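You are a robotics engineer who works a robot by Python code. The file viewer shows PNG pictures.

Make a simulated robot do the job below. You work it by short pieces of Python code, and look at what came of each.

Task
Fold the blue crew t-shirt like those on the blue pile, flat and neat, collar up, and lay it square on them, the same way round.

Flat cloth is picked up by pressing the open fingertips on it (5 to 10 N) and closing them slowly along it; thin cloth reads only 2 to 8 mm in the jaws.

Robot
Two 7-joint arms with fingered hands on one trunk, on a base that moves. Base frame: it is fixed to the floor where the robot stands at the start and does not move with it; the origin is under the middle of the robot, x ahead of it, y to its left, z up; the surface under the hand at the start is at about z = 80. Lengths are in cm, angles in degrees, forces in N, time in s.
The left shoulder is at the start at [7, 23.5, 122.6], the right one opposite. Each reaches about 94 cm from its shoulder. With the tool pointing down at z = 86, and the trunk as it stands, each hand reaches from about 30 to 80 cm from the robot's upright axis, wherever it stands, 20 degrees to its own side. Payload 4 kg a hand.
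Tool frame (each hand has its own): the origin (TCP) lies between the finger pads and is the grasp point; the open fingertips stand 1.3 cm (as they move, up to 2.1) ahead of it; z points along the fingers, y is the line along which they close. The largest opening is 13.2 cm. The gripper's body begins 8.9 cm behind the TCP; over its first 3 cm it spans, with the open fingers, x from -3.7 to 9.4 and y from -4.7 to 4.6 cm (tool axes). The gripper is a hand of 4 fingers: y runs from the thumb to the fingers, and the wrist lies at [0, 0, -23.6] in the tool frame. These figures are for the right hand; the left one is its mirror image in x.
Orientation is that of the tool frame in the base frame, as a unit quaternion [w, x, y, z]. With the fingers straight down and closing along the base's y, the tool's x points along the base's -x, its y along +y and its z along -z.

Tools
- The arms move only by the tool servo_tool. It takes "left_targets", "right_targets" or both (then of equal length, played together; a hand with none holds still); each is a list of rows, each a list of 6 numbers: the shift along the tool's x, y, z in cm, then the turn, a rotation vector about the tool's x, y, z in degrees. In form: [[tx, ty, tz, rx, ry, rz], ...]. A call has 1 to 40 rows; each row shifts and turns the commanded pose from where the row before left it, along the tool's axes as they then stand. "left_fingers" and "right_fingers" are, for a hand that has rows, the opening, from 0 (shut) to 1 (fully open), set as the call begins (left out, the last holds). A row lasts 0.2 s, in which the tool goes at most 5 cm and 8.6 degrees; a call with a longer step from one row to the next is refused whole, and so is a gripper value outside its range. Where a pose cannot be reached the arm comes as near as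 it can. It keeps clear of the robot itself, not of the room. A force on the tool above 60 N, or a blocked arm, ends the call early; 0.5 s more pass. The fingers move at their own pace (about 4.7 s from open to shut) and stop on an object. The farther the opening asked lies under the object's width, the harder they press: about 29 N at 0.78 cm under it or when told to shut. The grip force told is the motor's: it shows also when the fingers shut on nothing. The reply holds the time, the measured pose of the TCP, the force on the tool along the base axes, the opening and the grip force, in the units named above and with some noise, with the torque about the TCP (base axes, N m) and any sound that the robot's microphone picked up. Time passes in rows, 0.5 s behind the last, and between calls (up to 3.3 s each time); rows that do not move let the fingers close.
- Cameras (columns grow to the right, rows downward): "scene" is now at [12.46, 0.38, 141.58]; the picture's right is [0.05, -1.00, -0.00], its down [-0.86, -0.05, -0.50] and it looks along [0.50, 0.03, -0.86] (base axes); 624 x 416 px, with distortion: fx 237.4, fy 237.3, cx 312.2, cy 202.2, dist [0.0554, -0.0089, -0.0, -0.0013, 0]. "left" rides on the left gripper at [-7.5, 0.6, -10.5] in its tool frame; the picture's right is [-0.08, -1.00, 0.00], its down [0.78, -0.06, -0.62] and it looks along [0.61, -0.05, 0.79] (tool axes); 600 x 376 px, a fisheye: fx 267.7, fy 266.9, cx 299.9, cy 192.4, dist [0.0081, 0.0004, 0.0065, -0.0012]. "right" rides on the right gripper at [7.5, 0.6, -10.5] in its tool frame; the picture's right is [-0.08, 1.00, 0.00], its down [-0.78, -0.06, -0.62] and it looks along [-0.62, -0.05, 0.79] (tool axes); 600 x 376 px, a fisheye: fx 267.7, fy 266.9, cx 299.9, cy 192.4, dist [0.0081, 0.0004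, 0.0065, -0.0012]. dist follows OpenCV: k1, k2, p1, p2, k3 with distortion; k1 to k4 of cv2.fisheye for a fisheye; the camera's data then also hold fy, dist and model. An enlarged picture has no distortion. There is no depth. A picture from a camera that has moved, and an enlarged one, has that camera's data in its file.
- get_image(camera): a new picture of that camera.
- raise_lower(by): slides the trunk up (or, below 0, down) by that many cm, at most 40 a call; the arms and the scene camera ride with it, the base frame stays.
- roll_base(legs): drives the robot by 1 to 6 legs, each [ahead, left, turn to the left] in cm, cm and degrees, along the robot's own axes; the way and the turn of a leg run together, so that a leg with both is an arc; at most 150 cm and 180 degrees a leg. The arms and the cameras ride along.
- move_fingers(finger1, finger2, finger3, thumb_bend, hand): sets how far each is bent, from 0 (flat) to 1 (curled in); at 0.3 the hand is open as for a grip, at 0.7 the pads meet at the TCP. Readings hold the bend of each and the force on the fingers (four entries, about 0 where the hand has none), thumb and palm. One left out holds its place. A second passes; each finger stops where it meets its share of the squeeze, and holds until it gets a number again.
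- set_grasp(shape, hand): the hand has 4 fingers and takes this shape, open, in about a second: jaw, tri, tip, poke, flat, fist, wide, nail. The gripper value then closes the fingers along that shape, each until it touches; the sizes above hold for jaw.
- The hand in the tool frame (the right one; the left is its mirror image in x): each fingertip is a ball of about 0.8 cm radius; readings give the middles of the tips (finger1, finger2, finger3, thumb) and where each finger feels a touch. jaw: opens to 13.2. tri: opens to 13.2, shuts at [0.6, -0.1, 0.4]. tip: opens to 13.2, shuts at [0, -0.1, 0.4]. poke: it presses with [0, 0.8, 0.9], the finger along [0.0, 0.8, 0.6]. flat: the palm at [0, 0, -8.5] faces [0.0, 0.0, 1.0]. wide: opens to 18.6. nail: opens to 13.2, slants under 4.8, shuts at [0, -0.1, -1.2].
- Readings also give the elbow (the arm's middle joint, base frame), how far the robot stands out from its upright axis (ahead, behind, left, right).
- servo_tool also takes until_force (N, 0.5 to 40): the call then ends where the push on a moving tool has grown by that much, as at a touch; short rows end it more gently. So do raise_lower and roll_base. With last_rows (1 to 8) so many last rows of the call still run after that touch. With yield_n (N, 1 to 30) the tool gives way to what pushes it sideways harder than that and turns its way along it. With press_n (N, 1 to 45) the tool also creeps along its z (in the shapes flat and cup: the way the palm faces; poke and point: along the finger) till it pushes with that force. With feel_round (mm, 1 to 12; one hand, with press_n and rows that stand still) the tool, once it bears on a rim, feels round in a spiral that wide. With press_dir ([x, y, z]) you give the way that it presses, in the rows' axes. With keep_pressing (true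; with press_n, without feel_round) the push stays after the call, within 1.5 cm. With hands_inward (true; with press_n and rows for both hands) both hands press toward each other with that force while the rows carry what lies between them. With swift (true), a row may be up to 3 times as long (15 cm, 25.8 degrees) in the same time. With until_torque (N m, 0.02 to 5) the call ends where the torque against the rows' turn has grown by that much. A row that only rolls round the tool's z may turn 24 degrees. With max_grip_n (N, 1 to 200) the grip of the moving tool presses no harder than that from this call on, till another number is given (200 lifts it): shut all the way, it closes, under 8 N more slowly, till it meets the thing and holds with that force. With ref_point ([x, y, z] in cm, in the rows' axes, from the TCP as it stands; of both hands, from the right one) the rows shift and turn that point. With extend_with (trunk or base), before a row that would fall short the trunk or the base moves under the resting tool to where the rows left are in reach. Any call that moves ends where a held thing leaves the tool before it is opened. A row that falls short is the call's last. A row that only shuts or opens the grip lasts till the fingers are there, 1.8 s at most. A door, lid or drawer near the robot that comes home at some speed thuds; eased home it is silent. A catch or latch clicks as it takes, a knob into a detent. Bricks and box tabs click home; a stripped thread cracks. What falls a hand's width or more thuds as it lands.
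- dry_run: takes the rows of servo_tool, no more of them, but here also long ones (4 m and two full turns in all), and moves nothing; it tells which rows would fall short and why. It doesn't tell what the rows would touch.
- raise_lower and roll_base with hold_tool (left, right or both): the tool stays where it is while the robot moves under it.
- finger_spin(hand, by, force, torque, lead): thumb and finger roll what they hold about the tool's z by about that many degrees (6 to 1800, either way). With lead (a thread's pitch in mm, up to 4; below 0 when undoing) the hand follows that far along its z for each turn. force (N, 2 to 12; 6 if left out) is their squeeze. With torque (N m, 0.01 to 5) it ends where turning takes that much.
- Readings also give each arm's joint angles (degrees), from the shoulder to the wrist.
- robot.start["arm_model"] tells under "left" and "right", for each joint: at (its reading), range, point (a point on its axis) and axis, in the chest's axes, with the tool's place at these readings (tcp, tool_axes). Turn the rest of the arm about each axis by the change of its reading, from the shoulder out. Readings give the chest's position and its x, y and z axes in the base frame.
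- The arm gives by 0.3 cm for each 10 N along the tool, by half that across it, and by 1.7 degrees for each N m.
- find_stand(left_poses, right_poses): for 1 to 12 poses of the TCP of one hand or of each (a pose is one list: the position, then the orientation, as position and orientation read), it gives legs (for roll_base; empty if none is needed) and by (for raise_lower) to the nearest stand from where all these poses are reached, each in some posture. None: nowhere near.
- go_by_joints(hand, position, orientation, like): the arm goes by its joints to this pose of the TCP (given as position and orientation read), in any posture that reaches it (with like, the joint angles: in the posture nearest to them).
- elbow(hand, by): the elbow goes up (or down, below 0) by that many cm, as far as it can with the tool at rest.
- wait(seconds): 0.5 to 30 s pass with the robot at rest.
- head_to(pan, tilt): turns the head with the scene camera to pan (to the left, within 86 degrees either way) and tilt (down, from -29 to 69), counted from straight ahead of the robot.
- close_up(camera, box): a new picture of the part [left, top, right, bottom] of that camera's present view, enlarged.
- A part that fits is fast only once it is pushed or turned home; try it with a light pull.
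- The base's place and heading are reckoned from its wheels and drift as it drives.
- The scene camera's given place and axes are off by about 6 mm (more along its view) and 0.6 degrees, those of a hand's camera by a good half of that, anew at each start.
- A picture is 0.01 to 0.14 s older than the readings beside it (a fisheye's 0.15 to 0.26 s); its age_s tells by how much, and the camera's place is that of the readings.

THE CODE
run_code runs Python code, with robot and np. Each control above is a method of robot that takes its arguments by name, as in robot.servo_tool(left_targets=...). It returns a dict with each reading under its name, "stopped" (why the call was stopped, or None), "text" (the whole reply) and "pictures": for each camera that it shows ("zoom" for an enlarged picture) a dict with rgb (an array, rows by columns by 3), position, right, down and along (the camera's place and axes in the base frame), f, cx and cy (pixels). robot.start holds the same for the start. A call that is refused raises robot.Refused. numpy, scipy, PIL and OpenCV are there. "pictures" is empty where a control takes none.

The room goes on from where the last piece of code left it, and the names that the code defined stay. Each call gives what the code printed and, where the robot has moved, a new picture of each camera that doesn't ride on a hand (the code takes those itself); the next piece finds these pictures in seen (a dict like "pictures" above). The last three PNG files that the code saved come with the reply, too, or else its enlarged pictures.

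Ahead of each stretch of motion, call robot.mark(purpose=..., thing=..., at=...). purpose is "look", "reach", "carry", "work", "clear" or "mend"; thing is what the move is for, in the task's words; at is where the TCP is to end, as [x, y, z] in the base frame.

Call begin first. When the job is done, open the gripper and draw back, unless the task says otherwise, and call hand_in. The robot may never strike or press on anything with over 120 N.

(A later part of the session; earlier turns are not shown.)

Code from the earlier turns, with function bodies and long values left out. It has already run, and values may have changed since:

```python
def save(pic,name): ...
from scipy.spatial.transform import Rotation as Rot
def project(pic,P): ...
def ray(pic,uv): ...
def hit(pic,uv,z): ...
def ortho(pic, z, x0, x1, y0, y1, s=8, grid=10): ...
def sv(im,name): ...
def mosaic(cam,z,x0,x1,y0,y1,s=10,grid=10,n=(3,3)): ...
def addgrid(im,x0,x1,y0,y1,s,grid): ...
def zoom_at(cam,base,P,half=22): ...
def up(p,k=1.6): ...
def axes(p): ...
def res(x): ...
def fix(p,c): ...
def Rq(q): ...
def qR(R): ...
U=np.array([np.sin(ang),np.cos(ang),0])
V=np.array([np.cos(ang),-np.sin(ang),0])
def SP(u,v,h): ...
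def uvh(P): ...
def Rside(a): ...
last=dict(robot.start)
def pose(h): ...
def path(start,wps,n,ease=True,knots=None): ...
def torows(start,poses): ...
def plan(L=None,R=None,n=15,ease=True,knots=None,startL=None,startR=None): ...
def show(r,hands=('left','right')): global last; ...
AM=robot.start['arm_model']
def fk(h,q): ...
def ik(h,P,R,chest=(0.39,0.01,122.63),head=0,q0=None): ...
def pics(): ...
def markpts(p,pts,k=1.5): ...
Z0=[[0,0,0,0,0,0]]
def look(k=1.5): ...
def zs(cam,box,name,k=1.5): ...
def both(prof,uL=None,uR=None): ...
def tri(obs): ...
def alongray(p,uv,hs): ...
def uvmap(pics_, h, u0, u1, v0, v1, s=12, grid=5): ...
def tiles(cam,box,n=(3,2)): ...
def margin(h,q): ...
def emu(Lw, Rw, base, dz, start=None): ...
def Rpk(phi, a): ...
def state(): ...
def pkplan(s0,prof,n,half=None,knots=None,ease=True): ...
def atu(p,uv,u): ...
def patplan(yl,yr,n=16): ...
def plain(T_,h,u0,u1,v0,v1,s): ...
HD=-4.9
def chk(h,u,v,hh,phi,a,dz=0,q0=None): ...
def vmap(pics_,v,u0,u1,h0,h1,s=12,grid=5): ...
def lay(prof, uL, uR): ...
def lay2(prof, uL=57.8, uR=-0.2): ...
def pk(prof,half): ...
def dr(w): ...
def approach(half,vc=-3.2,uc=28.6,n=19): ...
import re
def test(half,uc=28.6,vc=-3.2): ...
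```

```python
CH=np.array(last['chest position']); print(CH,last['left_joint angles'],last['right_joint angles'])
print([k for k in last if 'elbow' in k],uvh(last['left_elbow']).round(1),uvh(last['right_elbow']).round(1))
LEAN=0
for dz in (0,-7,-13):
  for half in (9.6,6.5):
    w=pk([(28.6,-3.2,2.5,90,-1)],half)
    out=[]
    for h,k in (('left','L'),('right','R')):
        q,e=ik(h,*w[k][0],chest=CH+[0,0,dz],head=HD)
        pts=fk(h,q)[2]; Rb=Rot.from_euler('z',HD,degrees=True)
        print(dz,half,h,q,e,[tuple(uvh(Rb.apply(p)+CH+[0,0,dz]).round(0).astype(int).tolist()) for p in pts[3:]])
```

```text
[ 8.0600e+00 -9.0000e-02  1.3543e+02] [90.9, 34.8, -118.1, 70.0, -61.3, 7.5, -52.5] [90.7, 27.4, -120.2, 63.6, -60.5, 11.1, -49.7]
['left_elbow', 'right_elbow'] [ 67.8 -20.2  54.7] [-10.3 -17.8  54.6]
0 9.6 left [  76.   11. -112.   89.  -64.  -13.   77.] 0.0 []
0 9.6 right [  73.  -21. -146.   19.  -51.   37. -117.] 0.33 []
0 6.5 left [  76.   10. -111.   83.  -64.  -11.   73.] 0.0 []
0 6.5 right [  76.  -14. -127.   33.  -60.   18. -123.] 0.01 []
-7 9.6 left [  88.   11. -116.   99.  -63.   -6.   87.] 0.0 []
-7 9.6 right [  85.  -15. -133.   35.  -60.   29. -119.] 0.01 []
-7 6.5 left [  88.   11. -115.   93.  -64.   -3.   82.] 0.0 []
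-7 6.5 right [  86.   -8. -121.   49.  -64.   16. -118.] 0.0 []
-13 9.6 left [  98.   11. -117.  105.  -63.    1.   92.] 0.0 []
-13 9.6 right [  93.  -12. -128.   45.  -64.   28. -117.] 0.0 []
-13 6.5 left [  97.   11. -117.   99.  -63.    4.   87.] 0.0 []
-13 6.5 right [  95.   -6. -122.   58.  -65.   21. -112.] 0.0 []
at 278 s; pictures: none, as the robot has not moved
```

```python
def approach(half,vc=-3.2,uc=28.6,n=19,dz=13):
    w=pk([(uc,vc,7.5+dz,90,-1)],half)
    L=[(SP(43,-6,11+0.65*dz),Rpk(50,0)),(SP(uc+1.6,vc-half-1.2,8+dz),Rpk(86,-1)),w['L'][0]]
    R=[(SP(14,7.5,11+0.65*dz),Rpk(50,0)),(SP(uc-1.6,vc+half+0.8,8+dz),Rpk(86,-1)),w['R'][0]]
    return plan(L=L,R=R,n=n,knots=np.array([0,0.43,0.84,1])),w
def test(half,uc=28.6,vc=-3.2,dz=13):
    kw,w=approach(half,vc,uc,dz=dz)
    w2=pk([(uc,vc,2.5+dz,90,-1),(uc,vc,13+dz,90,0),(uc,vc,24+dz,90,0)]+[(uc-2*f,vc+8*f,37+4*f,90-82*f,36*f) for f in np.linspace(0,1,13)[1:]]+[(27,15,40,4,46),(27,25,39,0,57)],half)
    for h,k in (('left','L'),('right','R')): kw[h+'_targets']=list(kw[h+'_targets'])+list(torows(w[k][0],w2[k]))
    d=robot.dry_run(**kw); return [re.sub(r'hand would fall short: |the arm would meet the |; another.*','',l)[:100] for l in d['text'].split('\n') if 'fingertips' not in l]
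for LEAN,half in [(0,9.6),(0,8),(0,7.5),(0,7),(0,6.5),(0,6.2),(2,7),(2,6.5),(3,6.5),(4,6.5),(2,6.2)]:
    print(LEAN,half,test(half))
```

```text
0 9.6 ['every row is in reach']
0 8 ['left row 18 (row 18: other arm; short by 0.4 cm and 1.0 degrees']
0 7.5 ['left row 17 (row 17: other arm; short by 0.6 cm and 1.0 degrees']
0 7 ['every row is in reach']
0 6.5 ['every row is in reach']
0 6.2 ['every row is in reach']
2 7 ['right row 22 (row 22: other arm; short by 0.5 cm and 0.0 degrees']
2 6.5 ['left row 16 (row 16: other arm; short by 0.7 cm and 1.0 degrees']
3 6.5 ['left row 16 (row 16: other arm; short by 0.5 cm and 1.0 degrees']
4 6.5 ['right row 22 (row 22: other arm; short by 0.5 cm and 0.0 degrees']
2 6.2 ['every row is in reach']
at 278 s; pictures: scene
```

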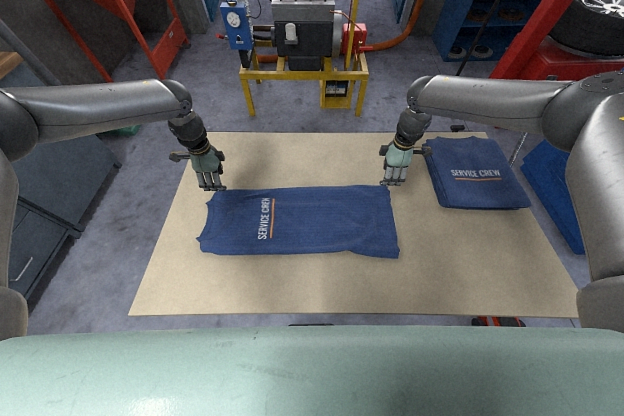

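```python
LEAN=0
kw,w=approach(6.5,vc=-3.4,uc=28.6,n=20)
d=robot.dry_run(**kw); print(d['text'].split('\n')[0][:200])
robot.mark(purpose='reach',thing='blue t-shirt, cross fold line',at=list(np.round(SP(28.6,3.1,2.5),1)))
r=show(robot.servo_tool(left_fingers=0.55,right_fingers=0.55,**kw))
if r['stopped'] is None:
    r=show(robot.raise_lower(by=-13)); print(r['chest position'])
P=look()
TL=tiles('left',[100,0,500,260],(2,2)); TR=tiles('right',[100,0,500,260],(2,2))
sv(np.hstack([uvmap(TL,1.3,15,55,-22,16,14),uvmap(TR,1.3,15,55,-22,16,14)]),'b.png')
```

```text
every row is in reach
t 283.5 stopped stopped in row 19 (left hand): the arm was blocked (arm near the other arm); the commanded pose is now the measured one
left pos [53.78, -1.81, 100.54] uvh [ 29.  -10.7  20.8] F [-0.6, -0.5, -0.2] w 7.18 grip 0.0 ff [0.1, 0.0, 0.0, 0.1, 0.0, 0.0] q [101.4, 14.0, -109.8, 104.9, -69.9, 6.4, 87.9]
right pos [67.82, -3.89, 100.55] uvh [28.2  3.4 20.8] F [0.1, -0.1, -0.3] w 7.18 grip 0.1 ff [0.0, 0.2, 0.1, 0.0, 0.0, 0.0] q [97.1, -3.0, -111.9, 59.6, -75.3, 16.7, -114.6]
at 284 s; pictures: scene, a.png, b.png
```

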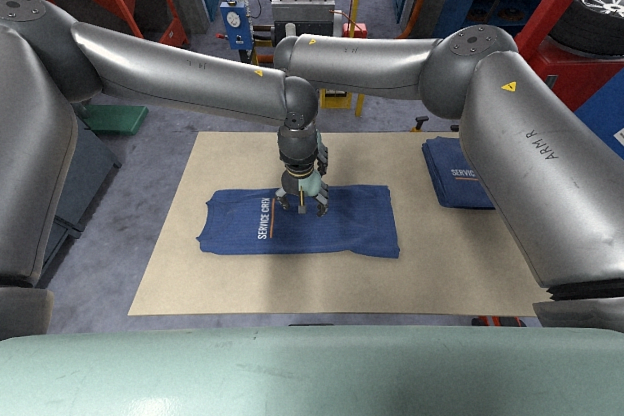

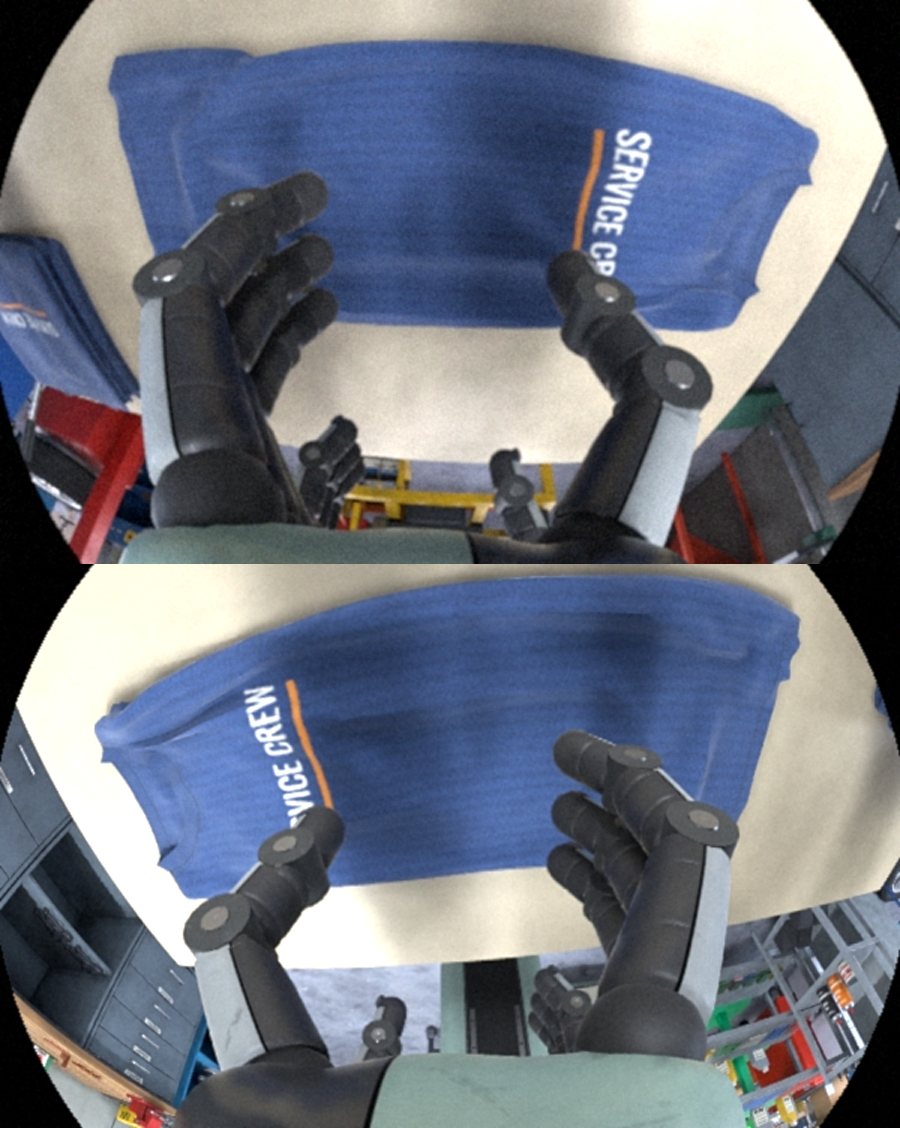

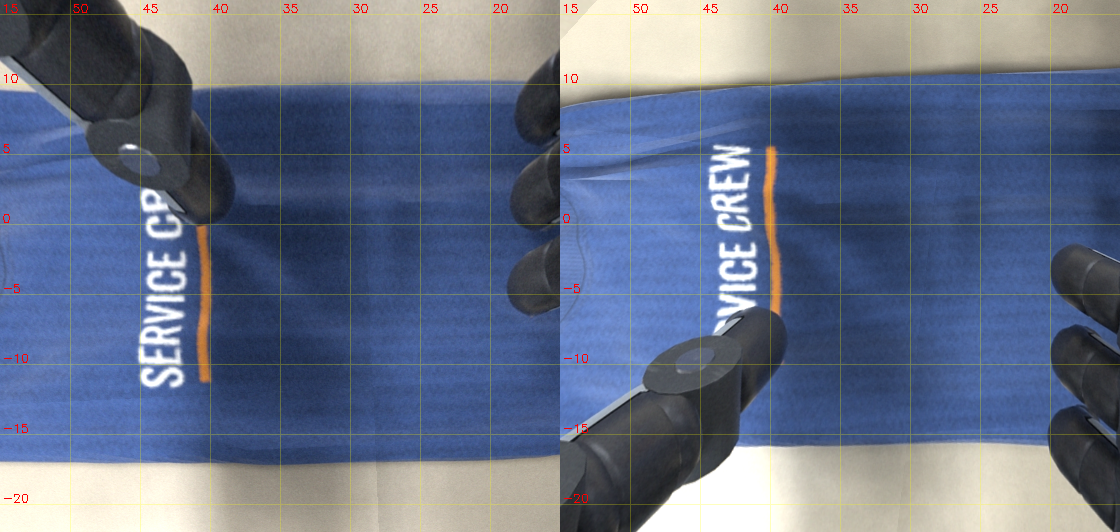

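```python
def links(h,q,chest=None):
    m=AM[h]; R=np.eye(3); t=np.zeros(3); out=[]
    for i in range(7):
        a=np.array(m['axis'][i]); a=a/np.linalg.norm(a); p=np.array(m['point'][i]); out.append(R@p+t)
        Ri=Rot.from_rotvec(a*np.radians(q[i]-m['at'][i])).as_matrix(); t=R@(p-Ri@p)+t; R=R@Ri
    out.append(R@np.array(m['tcp'])+t)
    A=np.array(last['chest axes']); c=np.array(last['chest position']) if chest is None else chest
    return np.array([c+p@A for p in out])
def segd(A,B):
    t=np.linspace(0,1,40)[:,None]
    best=(1e9,)
    for i in range(3,7):
        for j in range(3,7):
            a=A[i]+(A[i+1]-A[i])*t; b=B[j]+(B[j+1]-B[j])*t
            D=np.linalg.norm(a[:,None]-b[None],axis=2); 
            if (i<6 or j<6) and D.min()<best[0]: best=(round(float(D.min()),1),i,j)
    return best
A_=links('left',last['left_joint angles']); B_=links('right',last['right_joint angles'])
for a,b in zip(A_[3:],B_[3:]): print(uvh(a).round(1),uvh(b).round(1))
print(segd(A_,B_))
print(r['text'][:1500])
```

```text
[ 55.9 -16.2  61.3] [  8.  -15.4  58.7]
[ 29.5 -11.9  52.5] [29.9  1.1 52.2]
[ 29.4 -11.   44.7] [28.8  3.1 44.7]
[ 29.3 -11.   39.2] [28.6  3.1 39.2]
[ 29.  -11.1  21.1] [28.2  3.1 21.1]
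(10.3, 4, 3)
time_s: 283.5
left_position: [53.78, -1.81, 100.54]
left_orientation: [0.009, 0.998, -0.061, -0.002]
left_ft_force: [-0.6, -0.5, -0.2]
left_torque: [0.08, -0.09, 0.0]
left_gripper_width: 7.18
left_finger_force: 0.0
left_shape: jaw
left_bend: [0.48, 0.48, 0.48, 0.48]
left_finger forces: [0.1, 0.0, 0.0, 0.1, 0.0, 0.0]
left_fingertips: [[-2.31, 4.39, 0.5], [0.02, 4.41, 0.44], [2.24, 4.43, 0.48], [-0.01, -4.63, 0.46]]
left_joint angles: [101.4, 14.0, -109.8, 104.9, -69.9, 6.4, 87.9]
left_elbow: [50.59, 25.51, 141.01]
right_position: [67.82, -3.89, 100.55]
right_orientation: [0.011, 0.998, -0.061, -0.002]
right_ft_force: [0.1, -0.1, -0.3]
right_torque: [0.02, 0.02, -0.01]
right_gripper_width: 7.18
right_finger_force: 0.1
right_shape: jaw
right_bend: [0.48, 0.48, 0.48, 0.48]
right_finger forces: [0.0, 0.2, 0.1, 0.0, 0.0, 0.0]
right_fingertips: [[2.25, 4.37, 0.49], [-0.02, 4.43, 0.51], [-2.33, 4.44, 0.54], [-0.08, -4.56, 0.4]]
right_joint angles: [97.1, -3.0, -111.9, 59.6, -75.3, 16.7, -114.6]
right_elbow: [47.0, -22.3, 138.41]
left joints allow a turn about the tool's z of: [270.0, -20.0]
right joints allow a turn about the tool's z of: [290.0, -10.0]
trunk travel left (down, up): [-83.2, 10.8]
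robot x, y, heading: [7.36, 0.37, -4.9]
stands out: [70.0, 29.0, 36.0, 30.0]
chest position: [7.93, -0.04, 135.26]
chest axes: [[0.9964, -0.0851, -0.0042], [0.0851, 0.9964, -0.0004], [0.0042, 0.0, 1.0]]
head pan, tilt: [-0.1, 57.0]
stops so far: 1
stopped in row 19 (left hand): the arm was b
at 284 s; pictures: none, as the robot has not moved
```

```python
CH=np.array(last['chest position'])
for LEAN,half in [(0,9.6),(0,7),(4,6.8),(5,6.8),(6,6.6),(7,6.5)]:
    res=[]
    for hh in (2.5,13,24):
        w=pk([(28.3,-3.3,hh+13,90,-2)],half)
        ql,e1=ik('left',*w['L'][0],chest=CH,head=HD); qr,e2=ik('right',*w['R'][0],chest=CH,head=HD)
        res.append((segd(links('left',ql),links('right',qr))[0],e1,e2))
    w=pk([(28.3,-3.3,20.5,90,-2)],half); kw=plan(**w,n=6)
    w2=pk([(28.3,-3.3,hh+13,90,-2) for hh in (6,4,2.5,3.5,6,8.5,11,13.5,16,18.5,21,24)]+[(28.3-2*f,-3.3+8*f,37+4*f,90-82*f,36*f) for f in np.linspace(0,1,16)[1:]]+[(27,15,40,4,46),(27,25,39,0,57)],half)
    for h,k in (('left','L'),('right','R')): kw[h+'_targets']=list(kw[h+'_targets'])+list(torows(w[k][0],w2[k]))
    d=robot.dry_run(**kw)
    print(LEAN,half,res,[re.sub(r'hand would fall short: |the arm would meet the |; another.*','',l)[:100] for l in d['text'].split('\n') if 'fingertips' not in l])
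```

```text
0 9.6 [(10.5, 0.0, 0.0), (10.8, 0.0, 0.0), (9.3, 0.0, 0.01)] ['every row is in reach']
0 7 [(8.6, 0.0, 0.0), (9.2, 0.0, 0.0), (7.5, 0.0, 0.0)] ['every row is in reach']
4 6.8 [(9.2, 0.0, 0.0), (10.1, 0.0, 0.0), (8.6, 0.0, 0.0)] ['every row is in reach']
5 6.8 [(9.2, 0.0, 0.0), (10.6, 0.0, 0.0), (8.3, 0.0, 0.0)] ['every row is in reach']
6 6.6 [(9.1, 0.0, 0.01), (10.4, 0.0, 0.0), (8.9, 0.0, 0.01)] ['every row is in reach']
7 6.5 [(9.2, 0.0, 0.01), (10.0, 0.0, 0.0), (8.8, 0.0, 0.01)] ['every row is in reach']
at 284 s; pictures: scene
```

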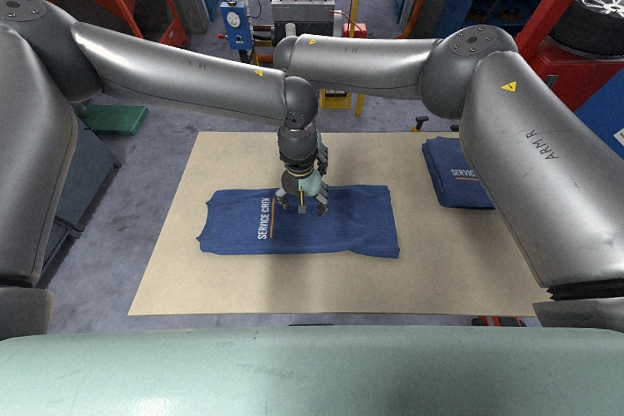

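```python
LEANL,LEANR=5,0
def pk(prof,half):
    L=[];R=[]
    for u,v,h,phi,a in prof:
        p=np.radians(phi); n=-np.sin(p)*V+np.cos(p)*U; c=SP(u,v,h)
        R0_=Rpk(phi,a); zz=R0_.apply([0,0,1]); ax=np.cross(zz,-n)
        L.append((c+half*n,Rot.from_rotvec(np.radians(LEANL)*ax)*R0_)); R.append((c-half*n,Rot.from_rotvec(-np.radians(LEANR)*ax)*R0_))
    return dict(L=L,R=R)
RL=pk([(0,0,0,90,-2)],1)['L'][0][1]; print(RL.apply([0,0,1])@V)
kw=plan(L=[(SP(28.6,-10.2,20.5),RL)],R=[(SP(28.1,3.5,20.5),Rpk(90,-1))],n=3)
d=robot.dry_run(**kw); print(d['text'].split('\n')[0][:200]); assert d['text'].startswith('every row') and RL.apply([0,0,1])@V>0
r=show(robot.servo_tool(**kw))
if r['stopped'] is None:
    r=show(robot.raise_lower(by=-13)); print(r['chest position'])
print(segd(links('left',last['left_joint angles']),links('right',last['right_joint angles'])))
P=look()
TL=tiles('left',[100,0,500,260],(2,2)); TR=tiles('right',[100,0,500,260],(2,2))
sv(np.hstack([uvmap(TL,1.3,15,55,-22,16,14),uvmap(TR,1.3,15,55,-22,16,14)]),'b.png')
```

```text
0.08715574274765814
every row is in reach
t 284.5 stopped None
left pos [54.29, -2.33, 100.14] uvh [ 28.6 -10.2  20.4] F [-0.4, -0.5, -0.3] w 7.18 grip 0.2 ff [0.0, 0.0, 0.0, 0.1, 0.0, 0.0] q [101.1, 14.4, -110.0, 107.9, -68.7, 0.0, 92.1]
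right pos [67.89, -4.08, 100.17] uvh [28.1  3.5 20.5] F [0.2, -0.3, -0.1] w 7.18 grip 0.0 ff [0.0, 0.0, 0.0, 0.1, 0.0, 0.0] q [98.7, -3.1, -115.7, 61.3, -71.6, 19.4, -114.1]
t 286.7 stopped None
left pos [54.23, -2.28, 87.29] uvh [ 28.6 -10.3   7.6] F [-0.1, -0.2, -0.2] w 7.18 grip 0.1 ff [0.1, 0.0, 0.0, 0.0, 0.0, 0.1] q [101.4, 14.4, -110.2, 108.0, -68.5, 0.1, 92.2]
right pos [67.81, -4.05, 87.29] uvh [28.1  3.4  7.6] F [0.0, -0.1, 0.0] w 7.18 grip 0.1 ff [0.0, 0.0, 0.0, 0.0, 0.0, 0.0] q [98.7, -3.0, -115.5, 61.4, -71.8, 19.2, -114.2]
[7.84, -0.05, 122.23]
(11.4, 4, 3)
at 287 s; pictures: scene, a.png, b.png
```

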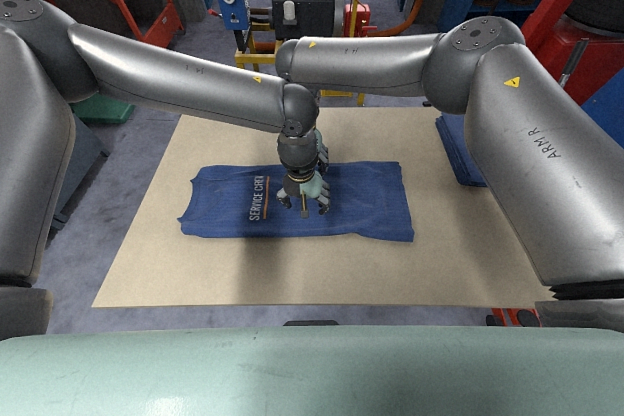

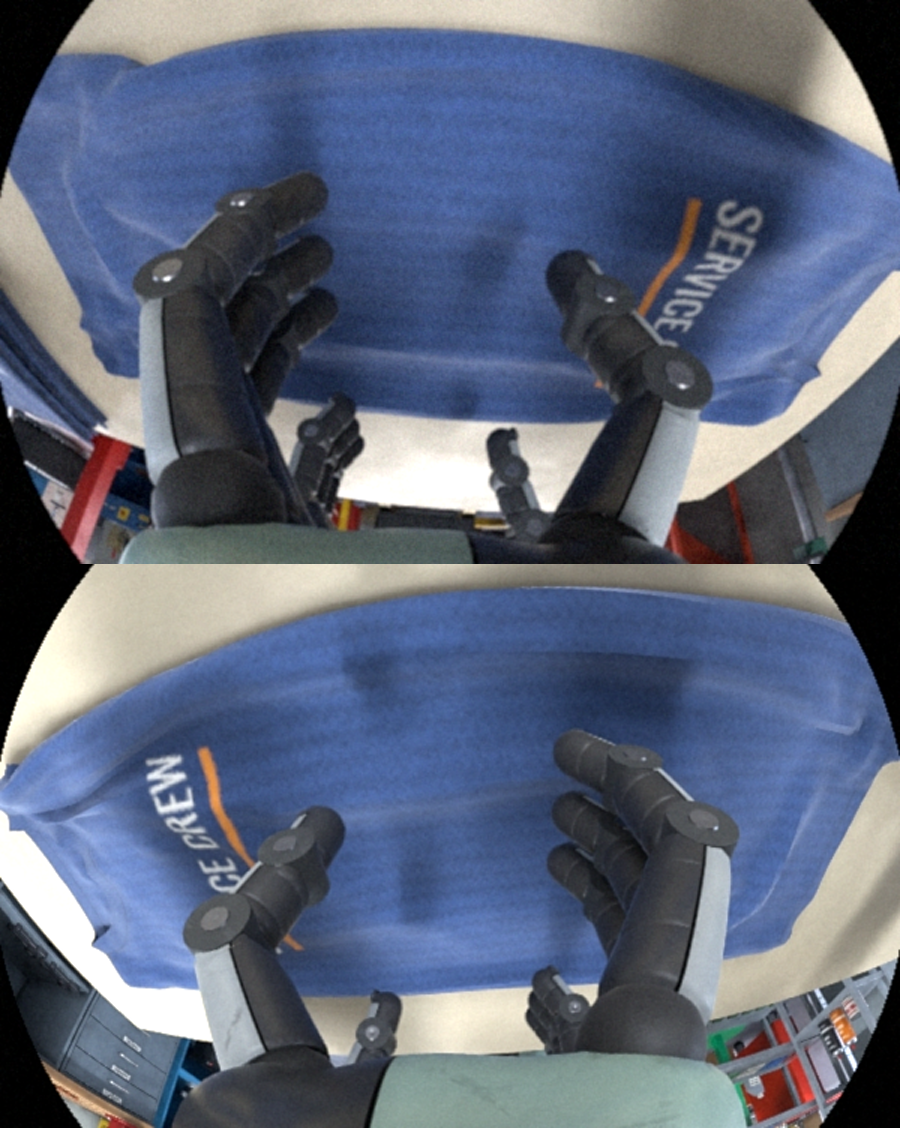

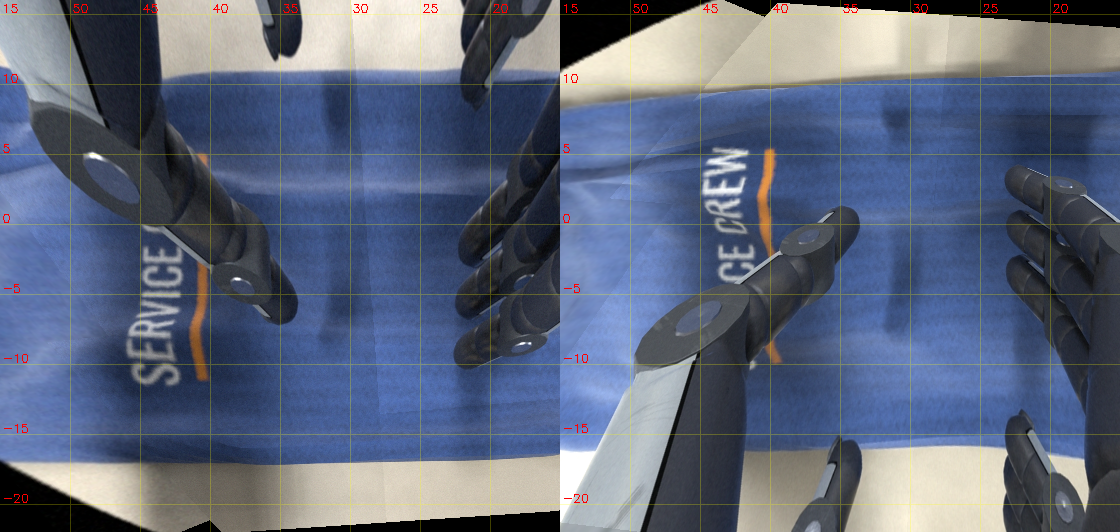

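```python
kw=plan(L=[(SP(28.6,-10.3,2.75),RL)],R=[(SP(28.1,3.5,2.5),Rpk(90,-1))],n=5)
d=robot.dry_run(**kw); print(d['text'].split('\n')[0][:200]); assert d['text'].startswith('every row')
r=show(robot.servo_tool(**kw))
if r['stopped'] is None:
    r=show(robot.servo_tool(left_targets=Z0*5,right_targets=Z0*5,press_n=8)); print(r['left_torque'],r['right_torque'])
    print(r['left_fingertips'],r['right_fingertips'])
print(segd(links('left',last['left_joint angles']),links('right',last['right_joint angles'])))
P=look()
```

```text
every row is in reach
t 288.0 stopped None
left pos [54.28, -2.29, 82.35] uvh [ 28.6 -10.2   2.6] F [-0.1, -0.2, -0.1] w 7.18 grip 0.1 ff [0.0, 0.1, 0.0, 0.1, 0.0, 0.1] q [96.1, 13.3, -113.2, 105.1, -65.5, -5.2, 90.6]
right pos [67.91, -4.07, 82.08] uvh [28.1  3.5  2.4] F [0.4, -0.1, 0.5] w 7.18 grip 0.0 ff [0.1, 0.1, 0.1, 0.0, 0.0, 0.0] q [93.5, -4.6, -118.2, 57.6, -68.1, 17.3, -115.1]
t 289.4 stopped None
left pos [54.26, -2.34, 81.99] uvh [ 28.6 -10.2   2.3] F [0.0, -0.3, 8.3] w 7.18 grip 0.0 ff [0.0, 0.0, 0.0, 0.1, 0.0, 0.0] q [95.5, 13.0, -113.4, 104.3, -65.3, -5.4, 90.0]
right pos [67.92, -4.04, 81.81] uvh [28.1  3.5  2.1] F [-0.5, 0.2, 8.7] w 7.24 grip 0.0 ff [0.1, 0.0, 0.0, 0.0, 0.0, 0.1] q [93.1, -5.1, -118.7, 56.8, -67.8, 17.2, -115.3]
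[0.21, 0.01, 0.0] [-0.14, -0.04, 0.0]
[[-2.31, 4.39, 0.5], [0.02, 4.41, 0.44], [2.24, 4.43, 0.48], [0.03, -4.62, 0.31]] [[2.25, 4.37, 0.49], [0.08, 4.44, 0.57], [-2.33, 4.44, 0.54], [-0.08, -4.56, 0.4]]
(10.8, 3, 3)
at 289 s; pictures: scene, a.png
```

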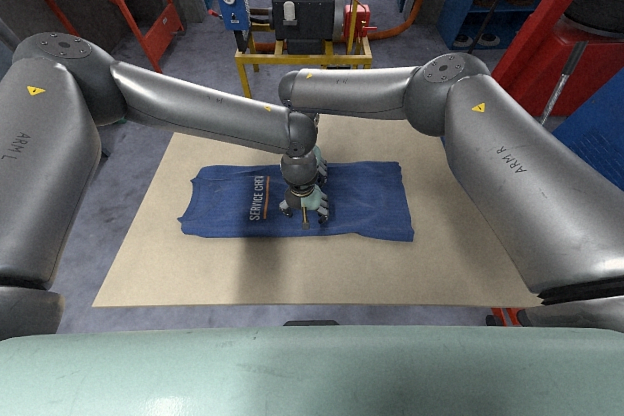

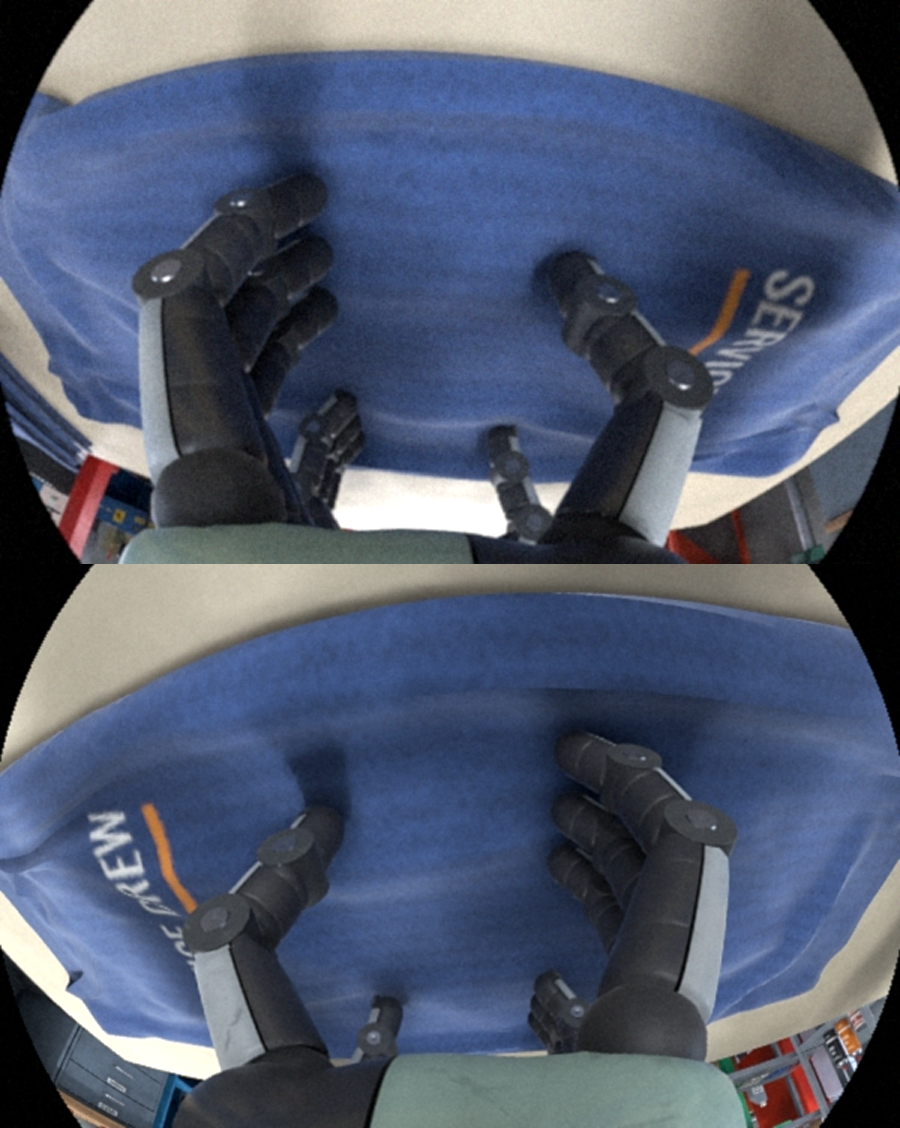

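```python
r=show(robot.servo_tool(left_targets=Z0*15,right_targets=Z0*15,left_fingers=0,right_fingers=0,press_n=8))
P=look(); zs('left',[190,20,410,240],'b.png'); zs('right',[190,10,410,230],'c.png');
```

```text
t 296.9 stopped None
left pos [54.31, -2.32, 81.88] uvh [ 28.6 -10.2   2.2] F [-0.1, 0.0, 9.2] w 0.78 grip 29.1 ff [0.1, 0.0, 0.0, 0.0, 0.0, 0.1] q [95.4, 13.2, -113.4, 104.3, -65.2, -5.7, 89.8]
right pos [67.91, -3.98, 81.81] uvh [28.2  3.5  2.1] F [-0.5, 0.7, 7.3] w 0.43 grip 28.4 ff [0.0, 0.1, 0.1, 0.0, 0.1, 0.1] q [93.1, -4.8, -118.5, 57.0, -67.6, 17.2, -115.3]
at 298 s; pictures: scene, a.png, b.png, c.png
```

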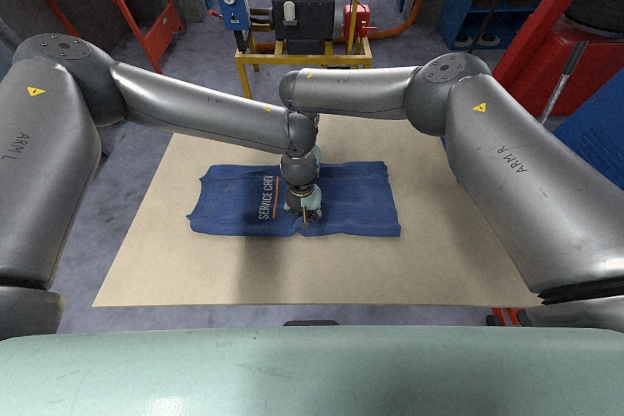

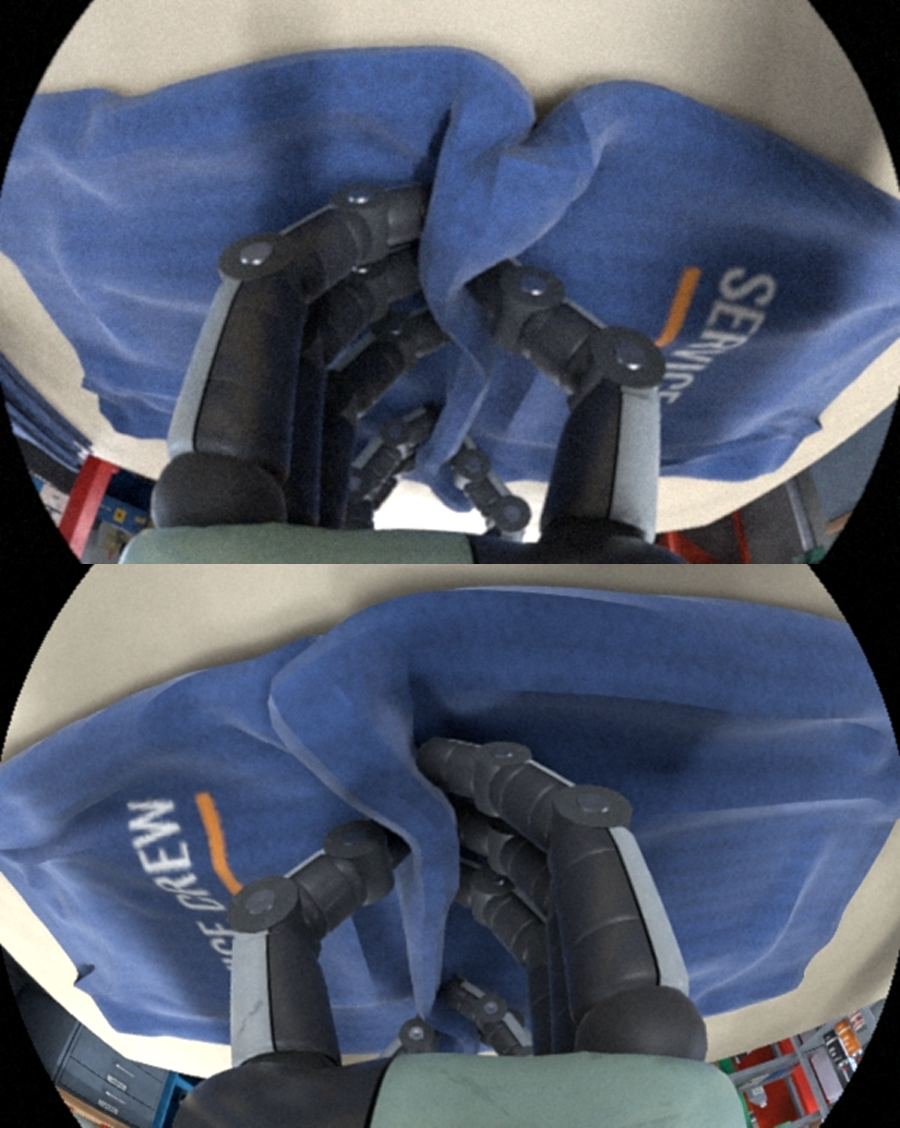

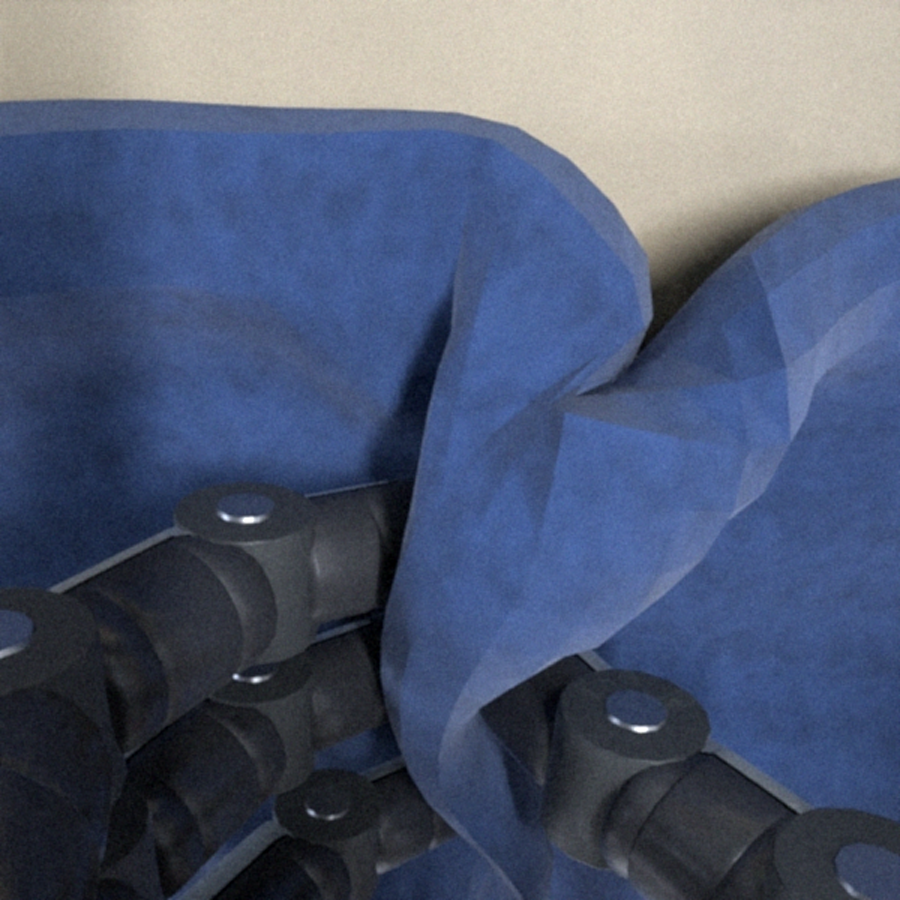

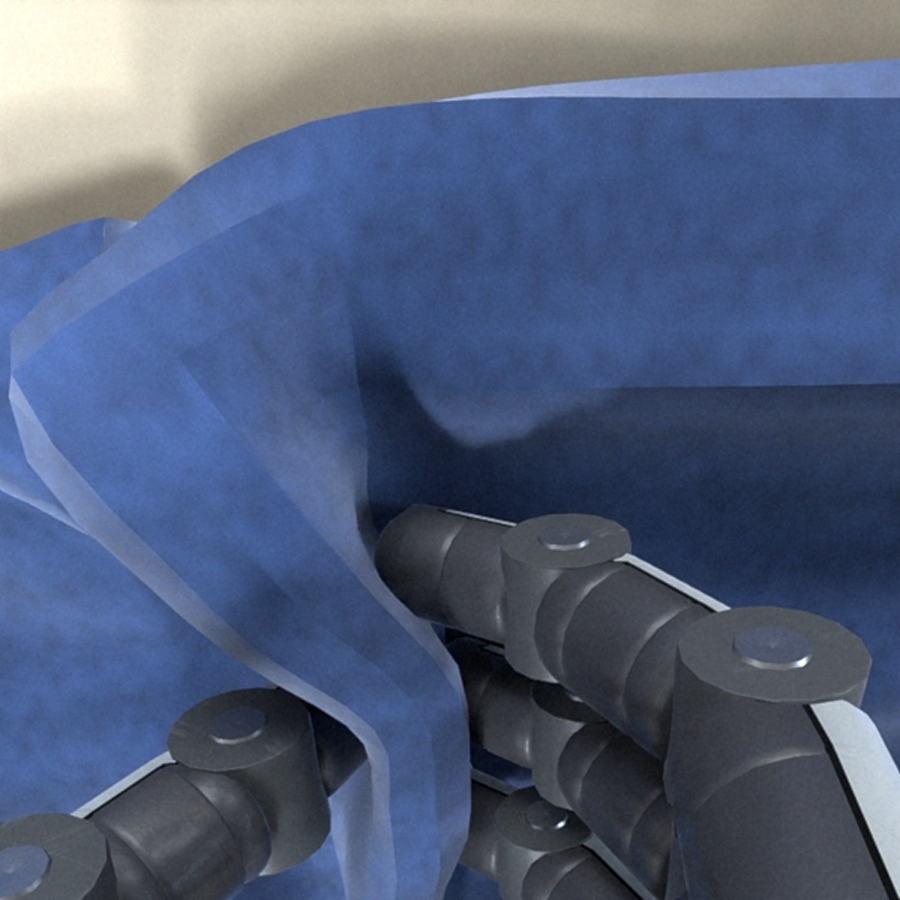

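```python
robot.mark(purpose='carry',thing='blue crew t-shirt, folded in half, to the blue pile',at=list(np.round(SP(-41.5,2,8.5),1)))
kw=plan(L=[(SP(28.5,-10.35,8.5),RL)],R=[(SP(28.3,3.6,8.4),Rpk(90,-1))],n=6)
d=robot.dry_run(**kw); print(d['text'].split('\n')[0][:200]); assert d['text'].startswith('every row')
r=show(robot.servo_tool(**kw))
if r['stopped'] is None:
    r=show(robot.raise_lower(by=13.3)); print(r['chest position'])
print(segd(links('left',last['left_joint angles']),links('right',last['right_joint angles'])))
P=look(); zs('scene',[220,130,390,280],'c.png',1.7);
```

```text
every row is in reach
t 300.2 stopped None
left pos [54.21, -2.4, 87.83] uvh [ 28.5 -10.3   8.1] F [2.0, -0.5, -0.7] w 0.76 grip 29.3 ff [0.0, 0.0, 0.0, 0.0, 0.0, 0.0] q [100.8, 14.8, -108.3, 108.1, -70.3, 0.0, 92.3]
right pos [68.01, -3.86, 87.73] uvh [28.3  3.6  8. ] F [-2.1, 0.0, -0.8] w 0.3 grip 29.1 ff [0.0, 0.0, 0.1, 0.0, 0.0, 0.1] q [99.1, -3.5, -115.6, 60.6, -72.1, 20.0, -114.6]
t 302.4 stopped None
left pos [54.21, -2.41, 101.02] uvh [ 28.5 -10.3  21.3] F [1.8, -0.7, -0.5] w 0.76 grip 29.2 ff [0.0, 0.1, 0.0, 0.0, 0.0, 0.0] q [101.3, 14.5, -109.1, 108.3, -69.4, 0.2, 92.7]
right pos [68.01, -3.94, 100.93] uvh [28.2  3.6 21.2] F [-2.1, -0.2, -0.3] w 0.3 grip 29.0 ff [0.0, 0.1, 0.1, 0.0, 0.0, 0.0] q [99.0, -3.3, -115.5, 60.9, -72.1, 19.7, -114.5]
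[8.01, -0.05, 135.53]
(11.4, 4, 3)
at 303 s; pictures: scene, a.png, c.png
```

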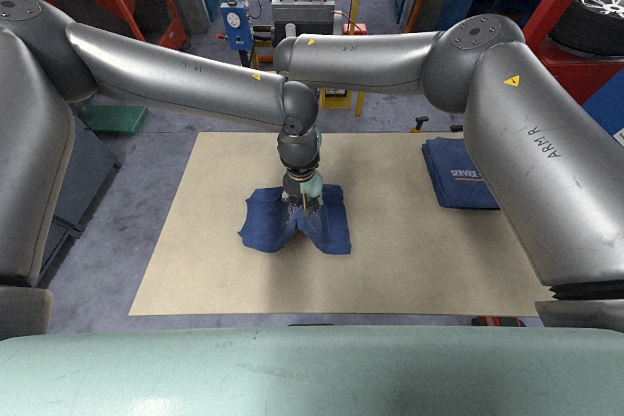

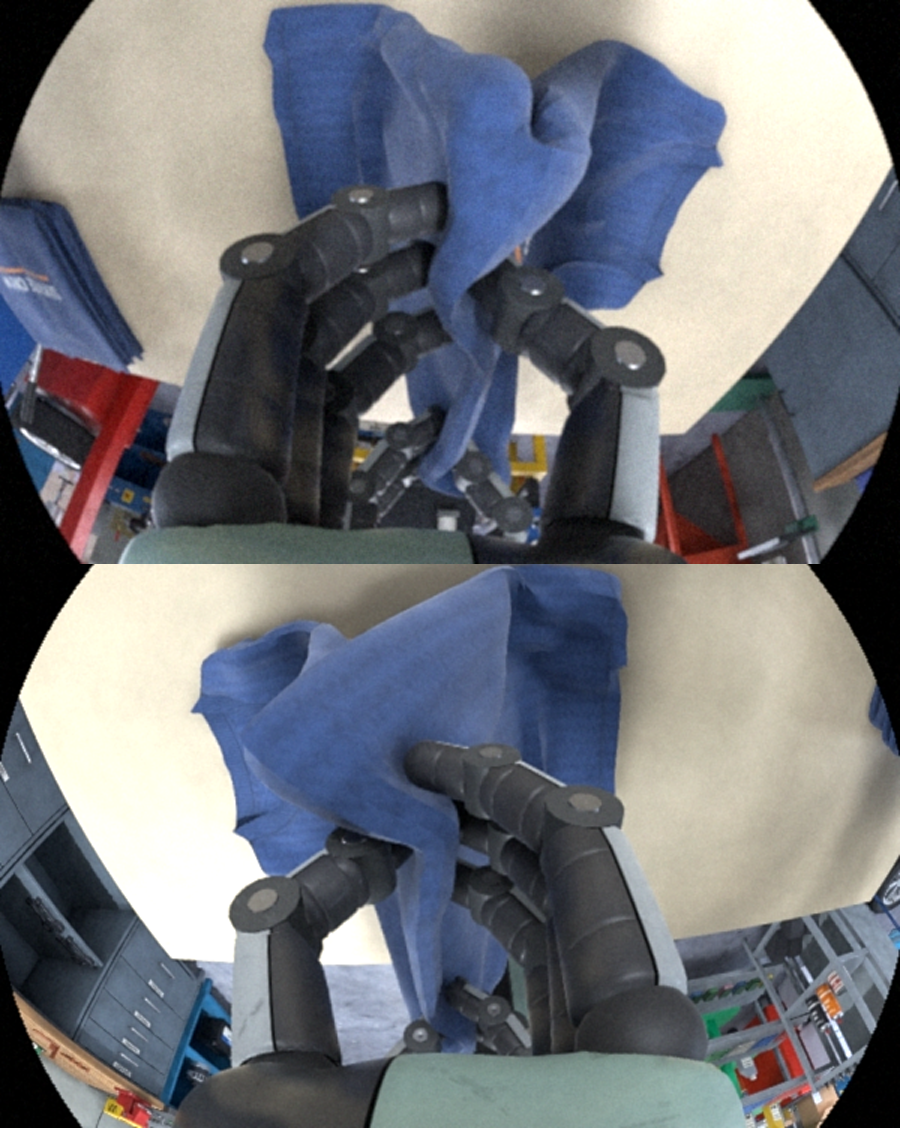

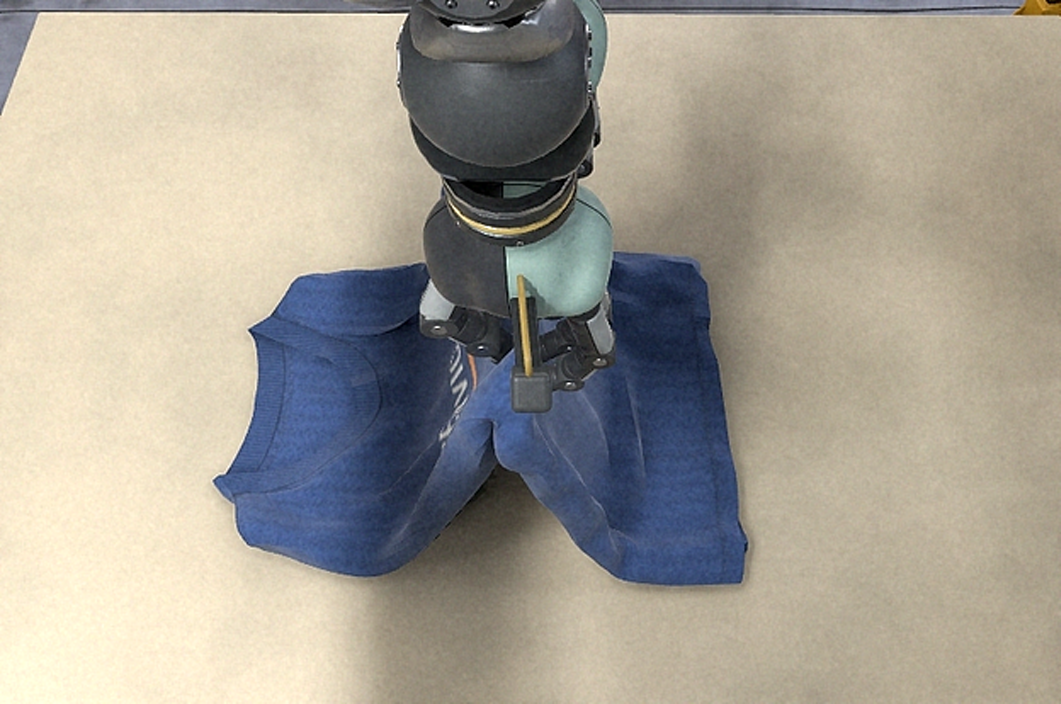

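```python
c,phi,half=state(); HALF=half; print(c,phi,half)
kw=pkplan((*c,phi,-1.5),[(28.4,-3.4,30,87,0),(28,-2.5,36.5,72,5),(27.4,1,40,36,22),(27,4,41,8,34)],28,half=HALF)
d=robot.dry_run(**kw); print(d['text'].split('\n')[0][:200]); assert d['text'].startswith('every row')
r=show(robot.servo_tool(**kw)); print(state())
P=look(); zs('scene',[215,30,405,220],'c.png',1.6);
```

```text
[28.34053436 -3.32224881 21.275     ] 88.87347940141191 6.942423928283264
every row is in reach
t 312.8 stopped None
left pos [67.83, 1.51, 120.9] uvh [33.6  2.9 41.2] F [-0.6, -3.3, -1.1] w 0.62 grip 28.8 ff [0.0, 0.0, 0.0, 0.1, 0.0, 0.0] q [135.6, 16.4, -124.0, 112.9, -56.9, -1.7, 8.7]
right pos [68.65, -12.14, 120.83] uvh [20.1  5.  41.1] F [0.2, 3.3, -0.7] w 0.27 grip 29.4 ff [0.0, 0.1, 0.0, 0.1, 0.0, 0.0] q [118.3, 25.8, -104.0, 107.5, -71.4, -8.9, -15.6]
(array([26.85555204,  3.97236068, 41.165     ]), np.float64(8.637812780358997), np.float64(6.837393509225572))
at 314 s; pictures: scene, a.png, c.png
```

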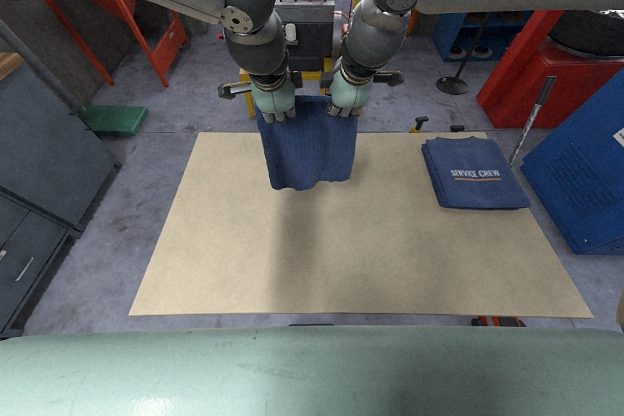

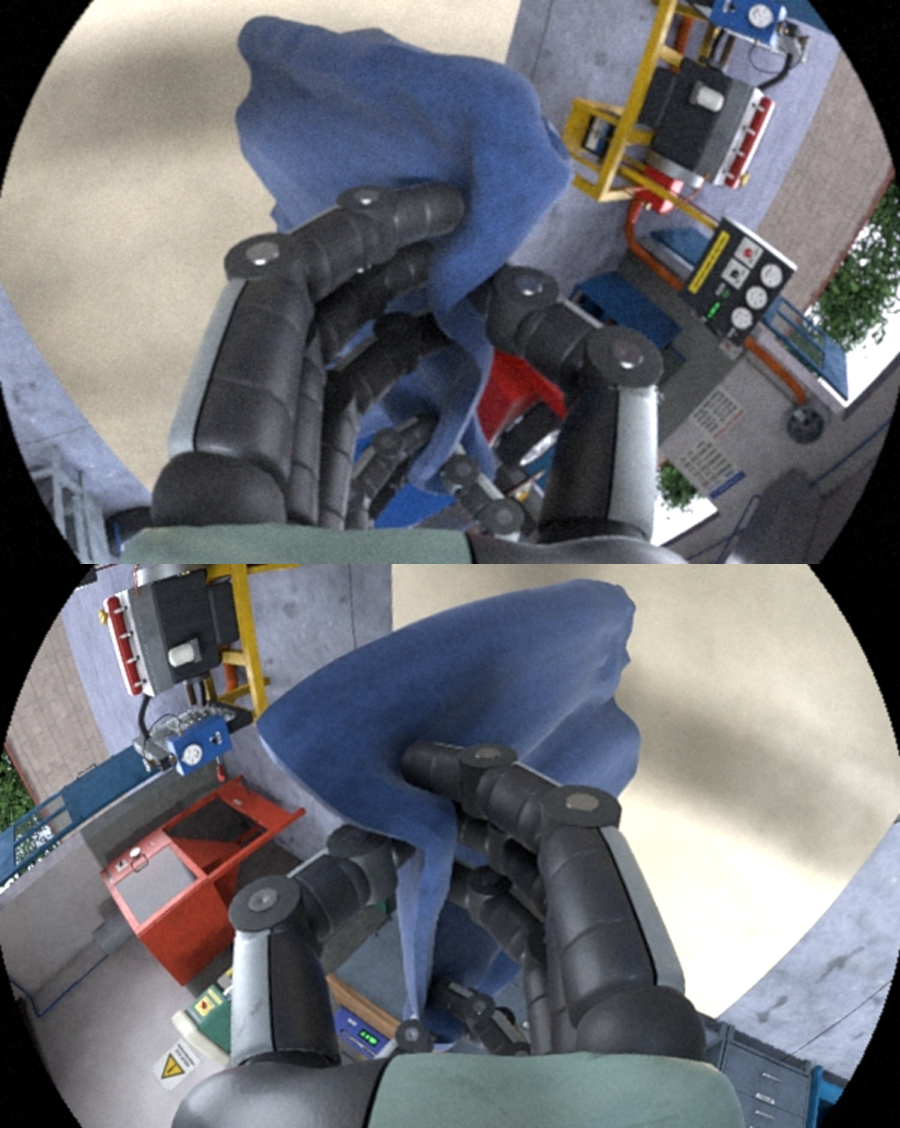

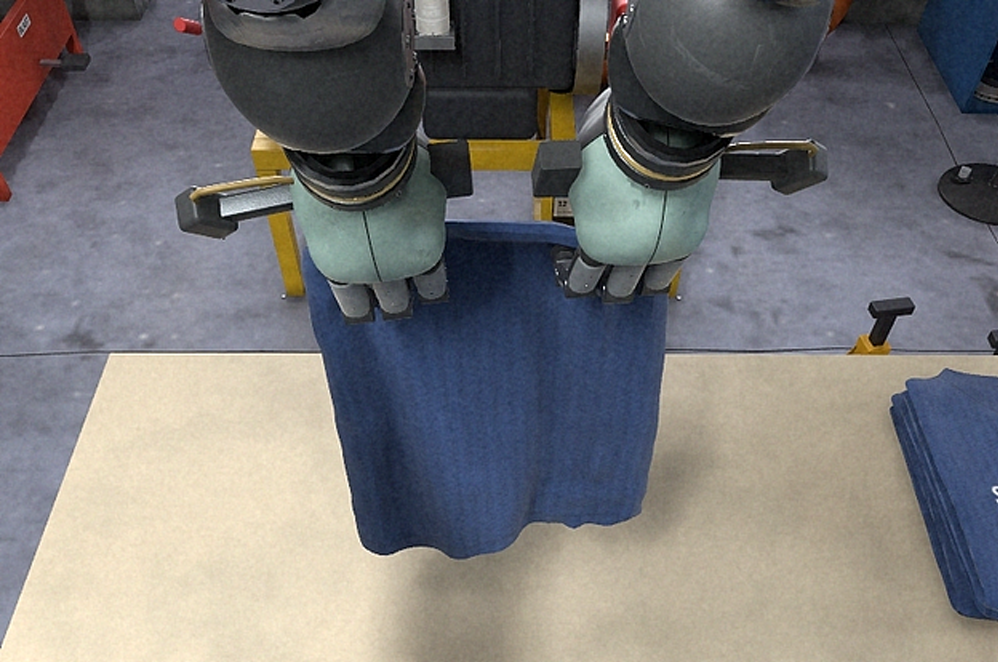

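```python
T=tiles('scene',[235,70,385,210],(2,2))
a=vmap(T,5.5,5,50,0,48,16)
sv(a,'a.png')
zl=zs('left',[140,0,400,260],'b.png',1.4); zr=zs('right',[160,0,440,260],'c.png',1.4)
for nm in ('P17','P18','P19','P20'):
    print(nm,list(globals()[nm].keys()))
```

```text
P17 ['scene', 'left', 'right']
P18 ['scene', 'left', 'right']
P19 ['scene', 'left', 'right']
P20 ['scene', 'left', 'right']
at 314 s; pictures: a.png, b.png, c.png
```

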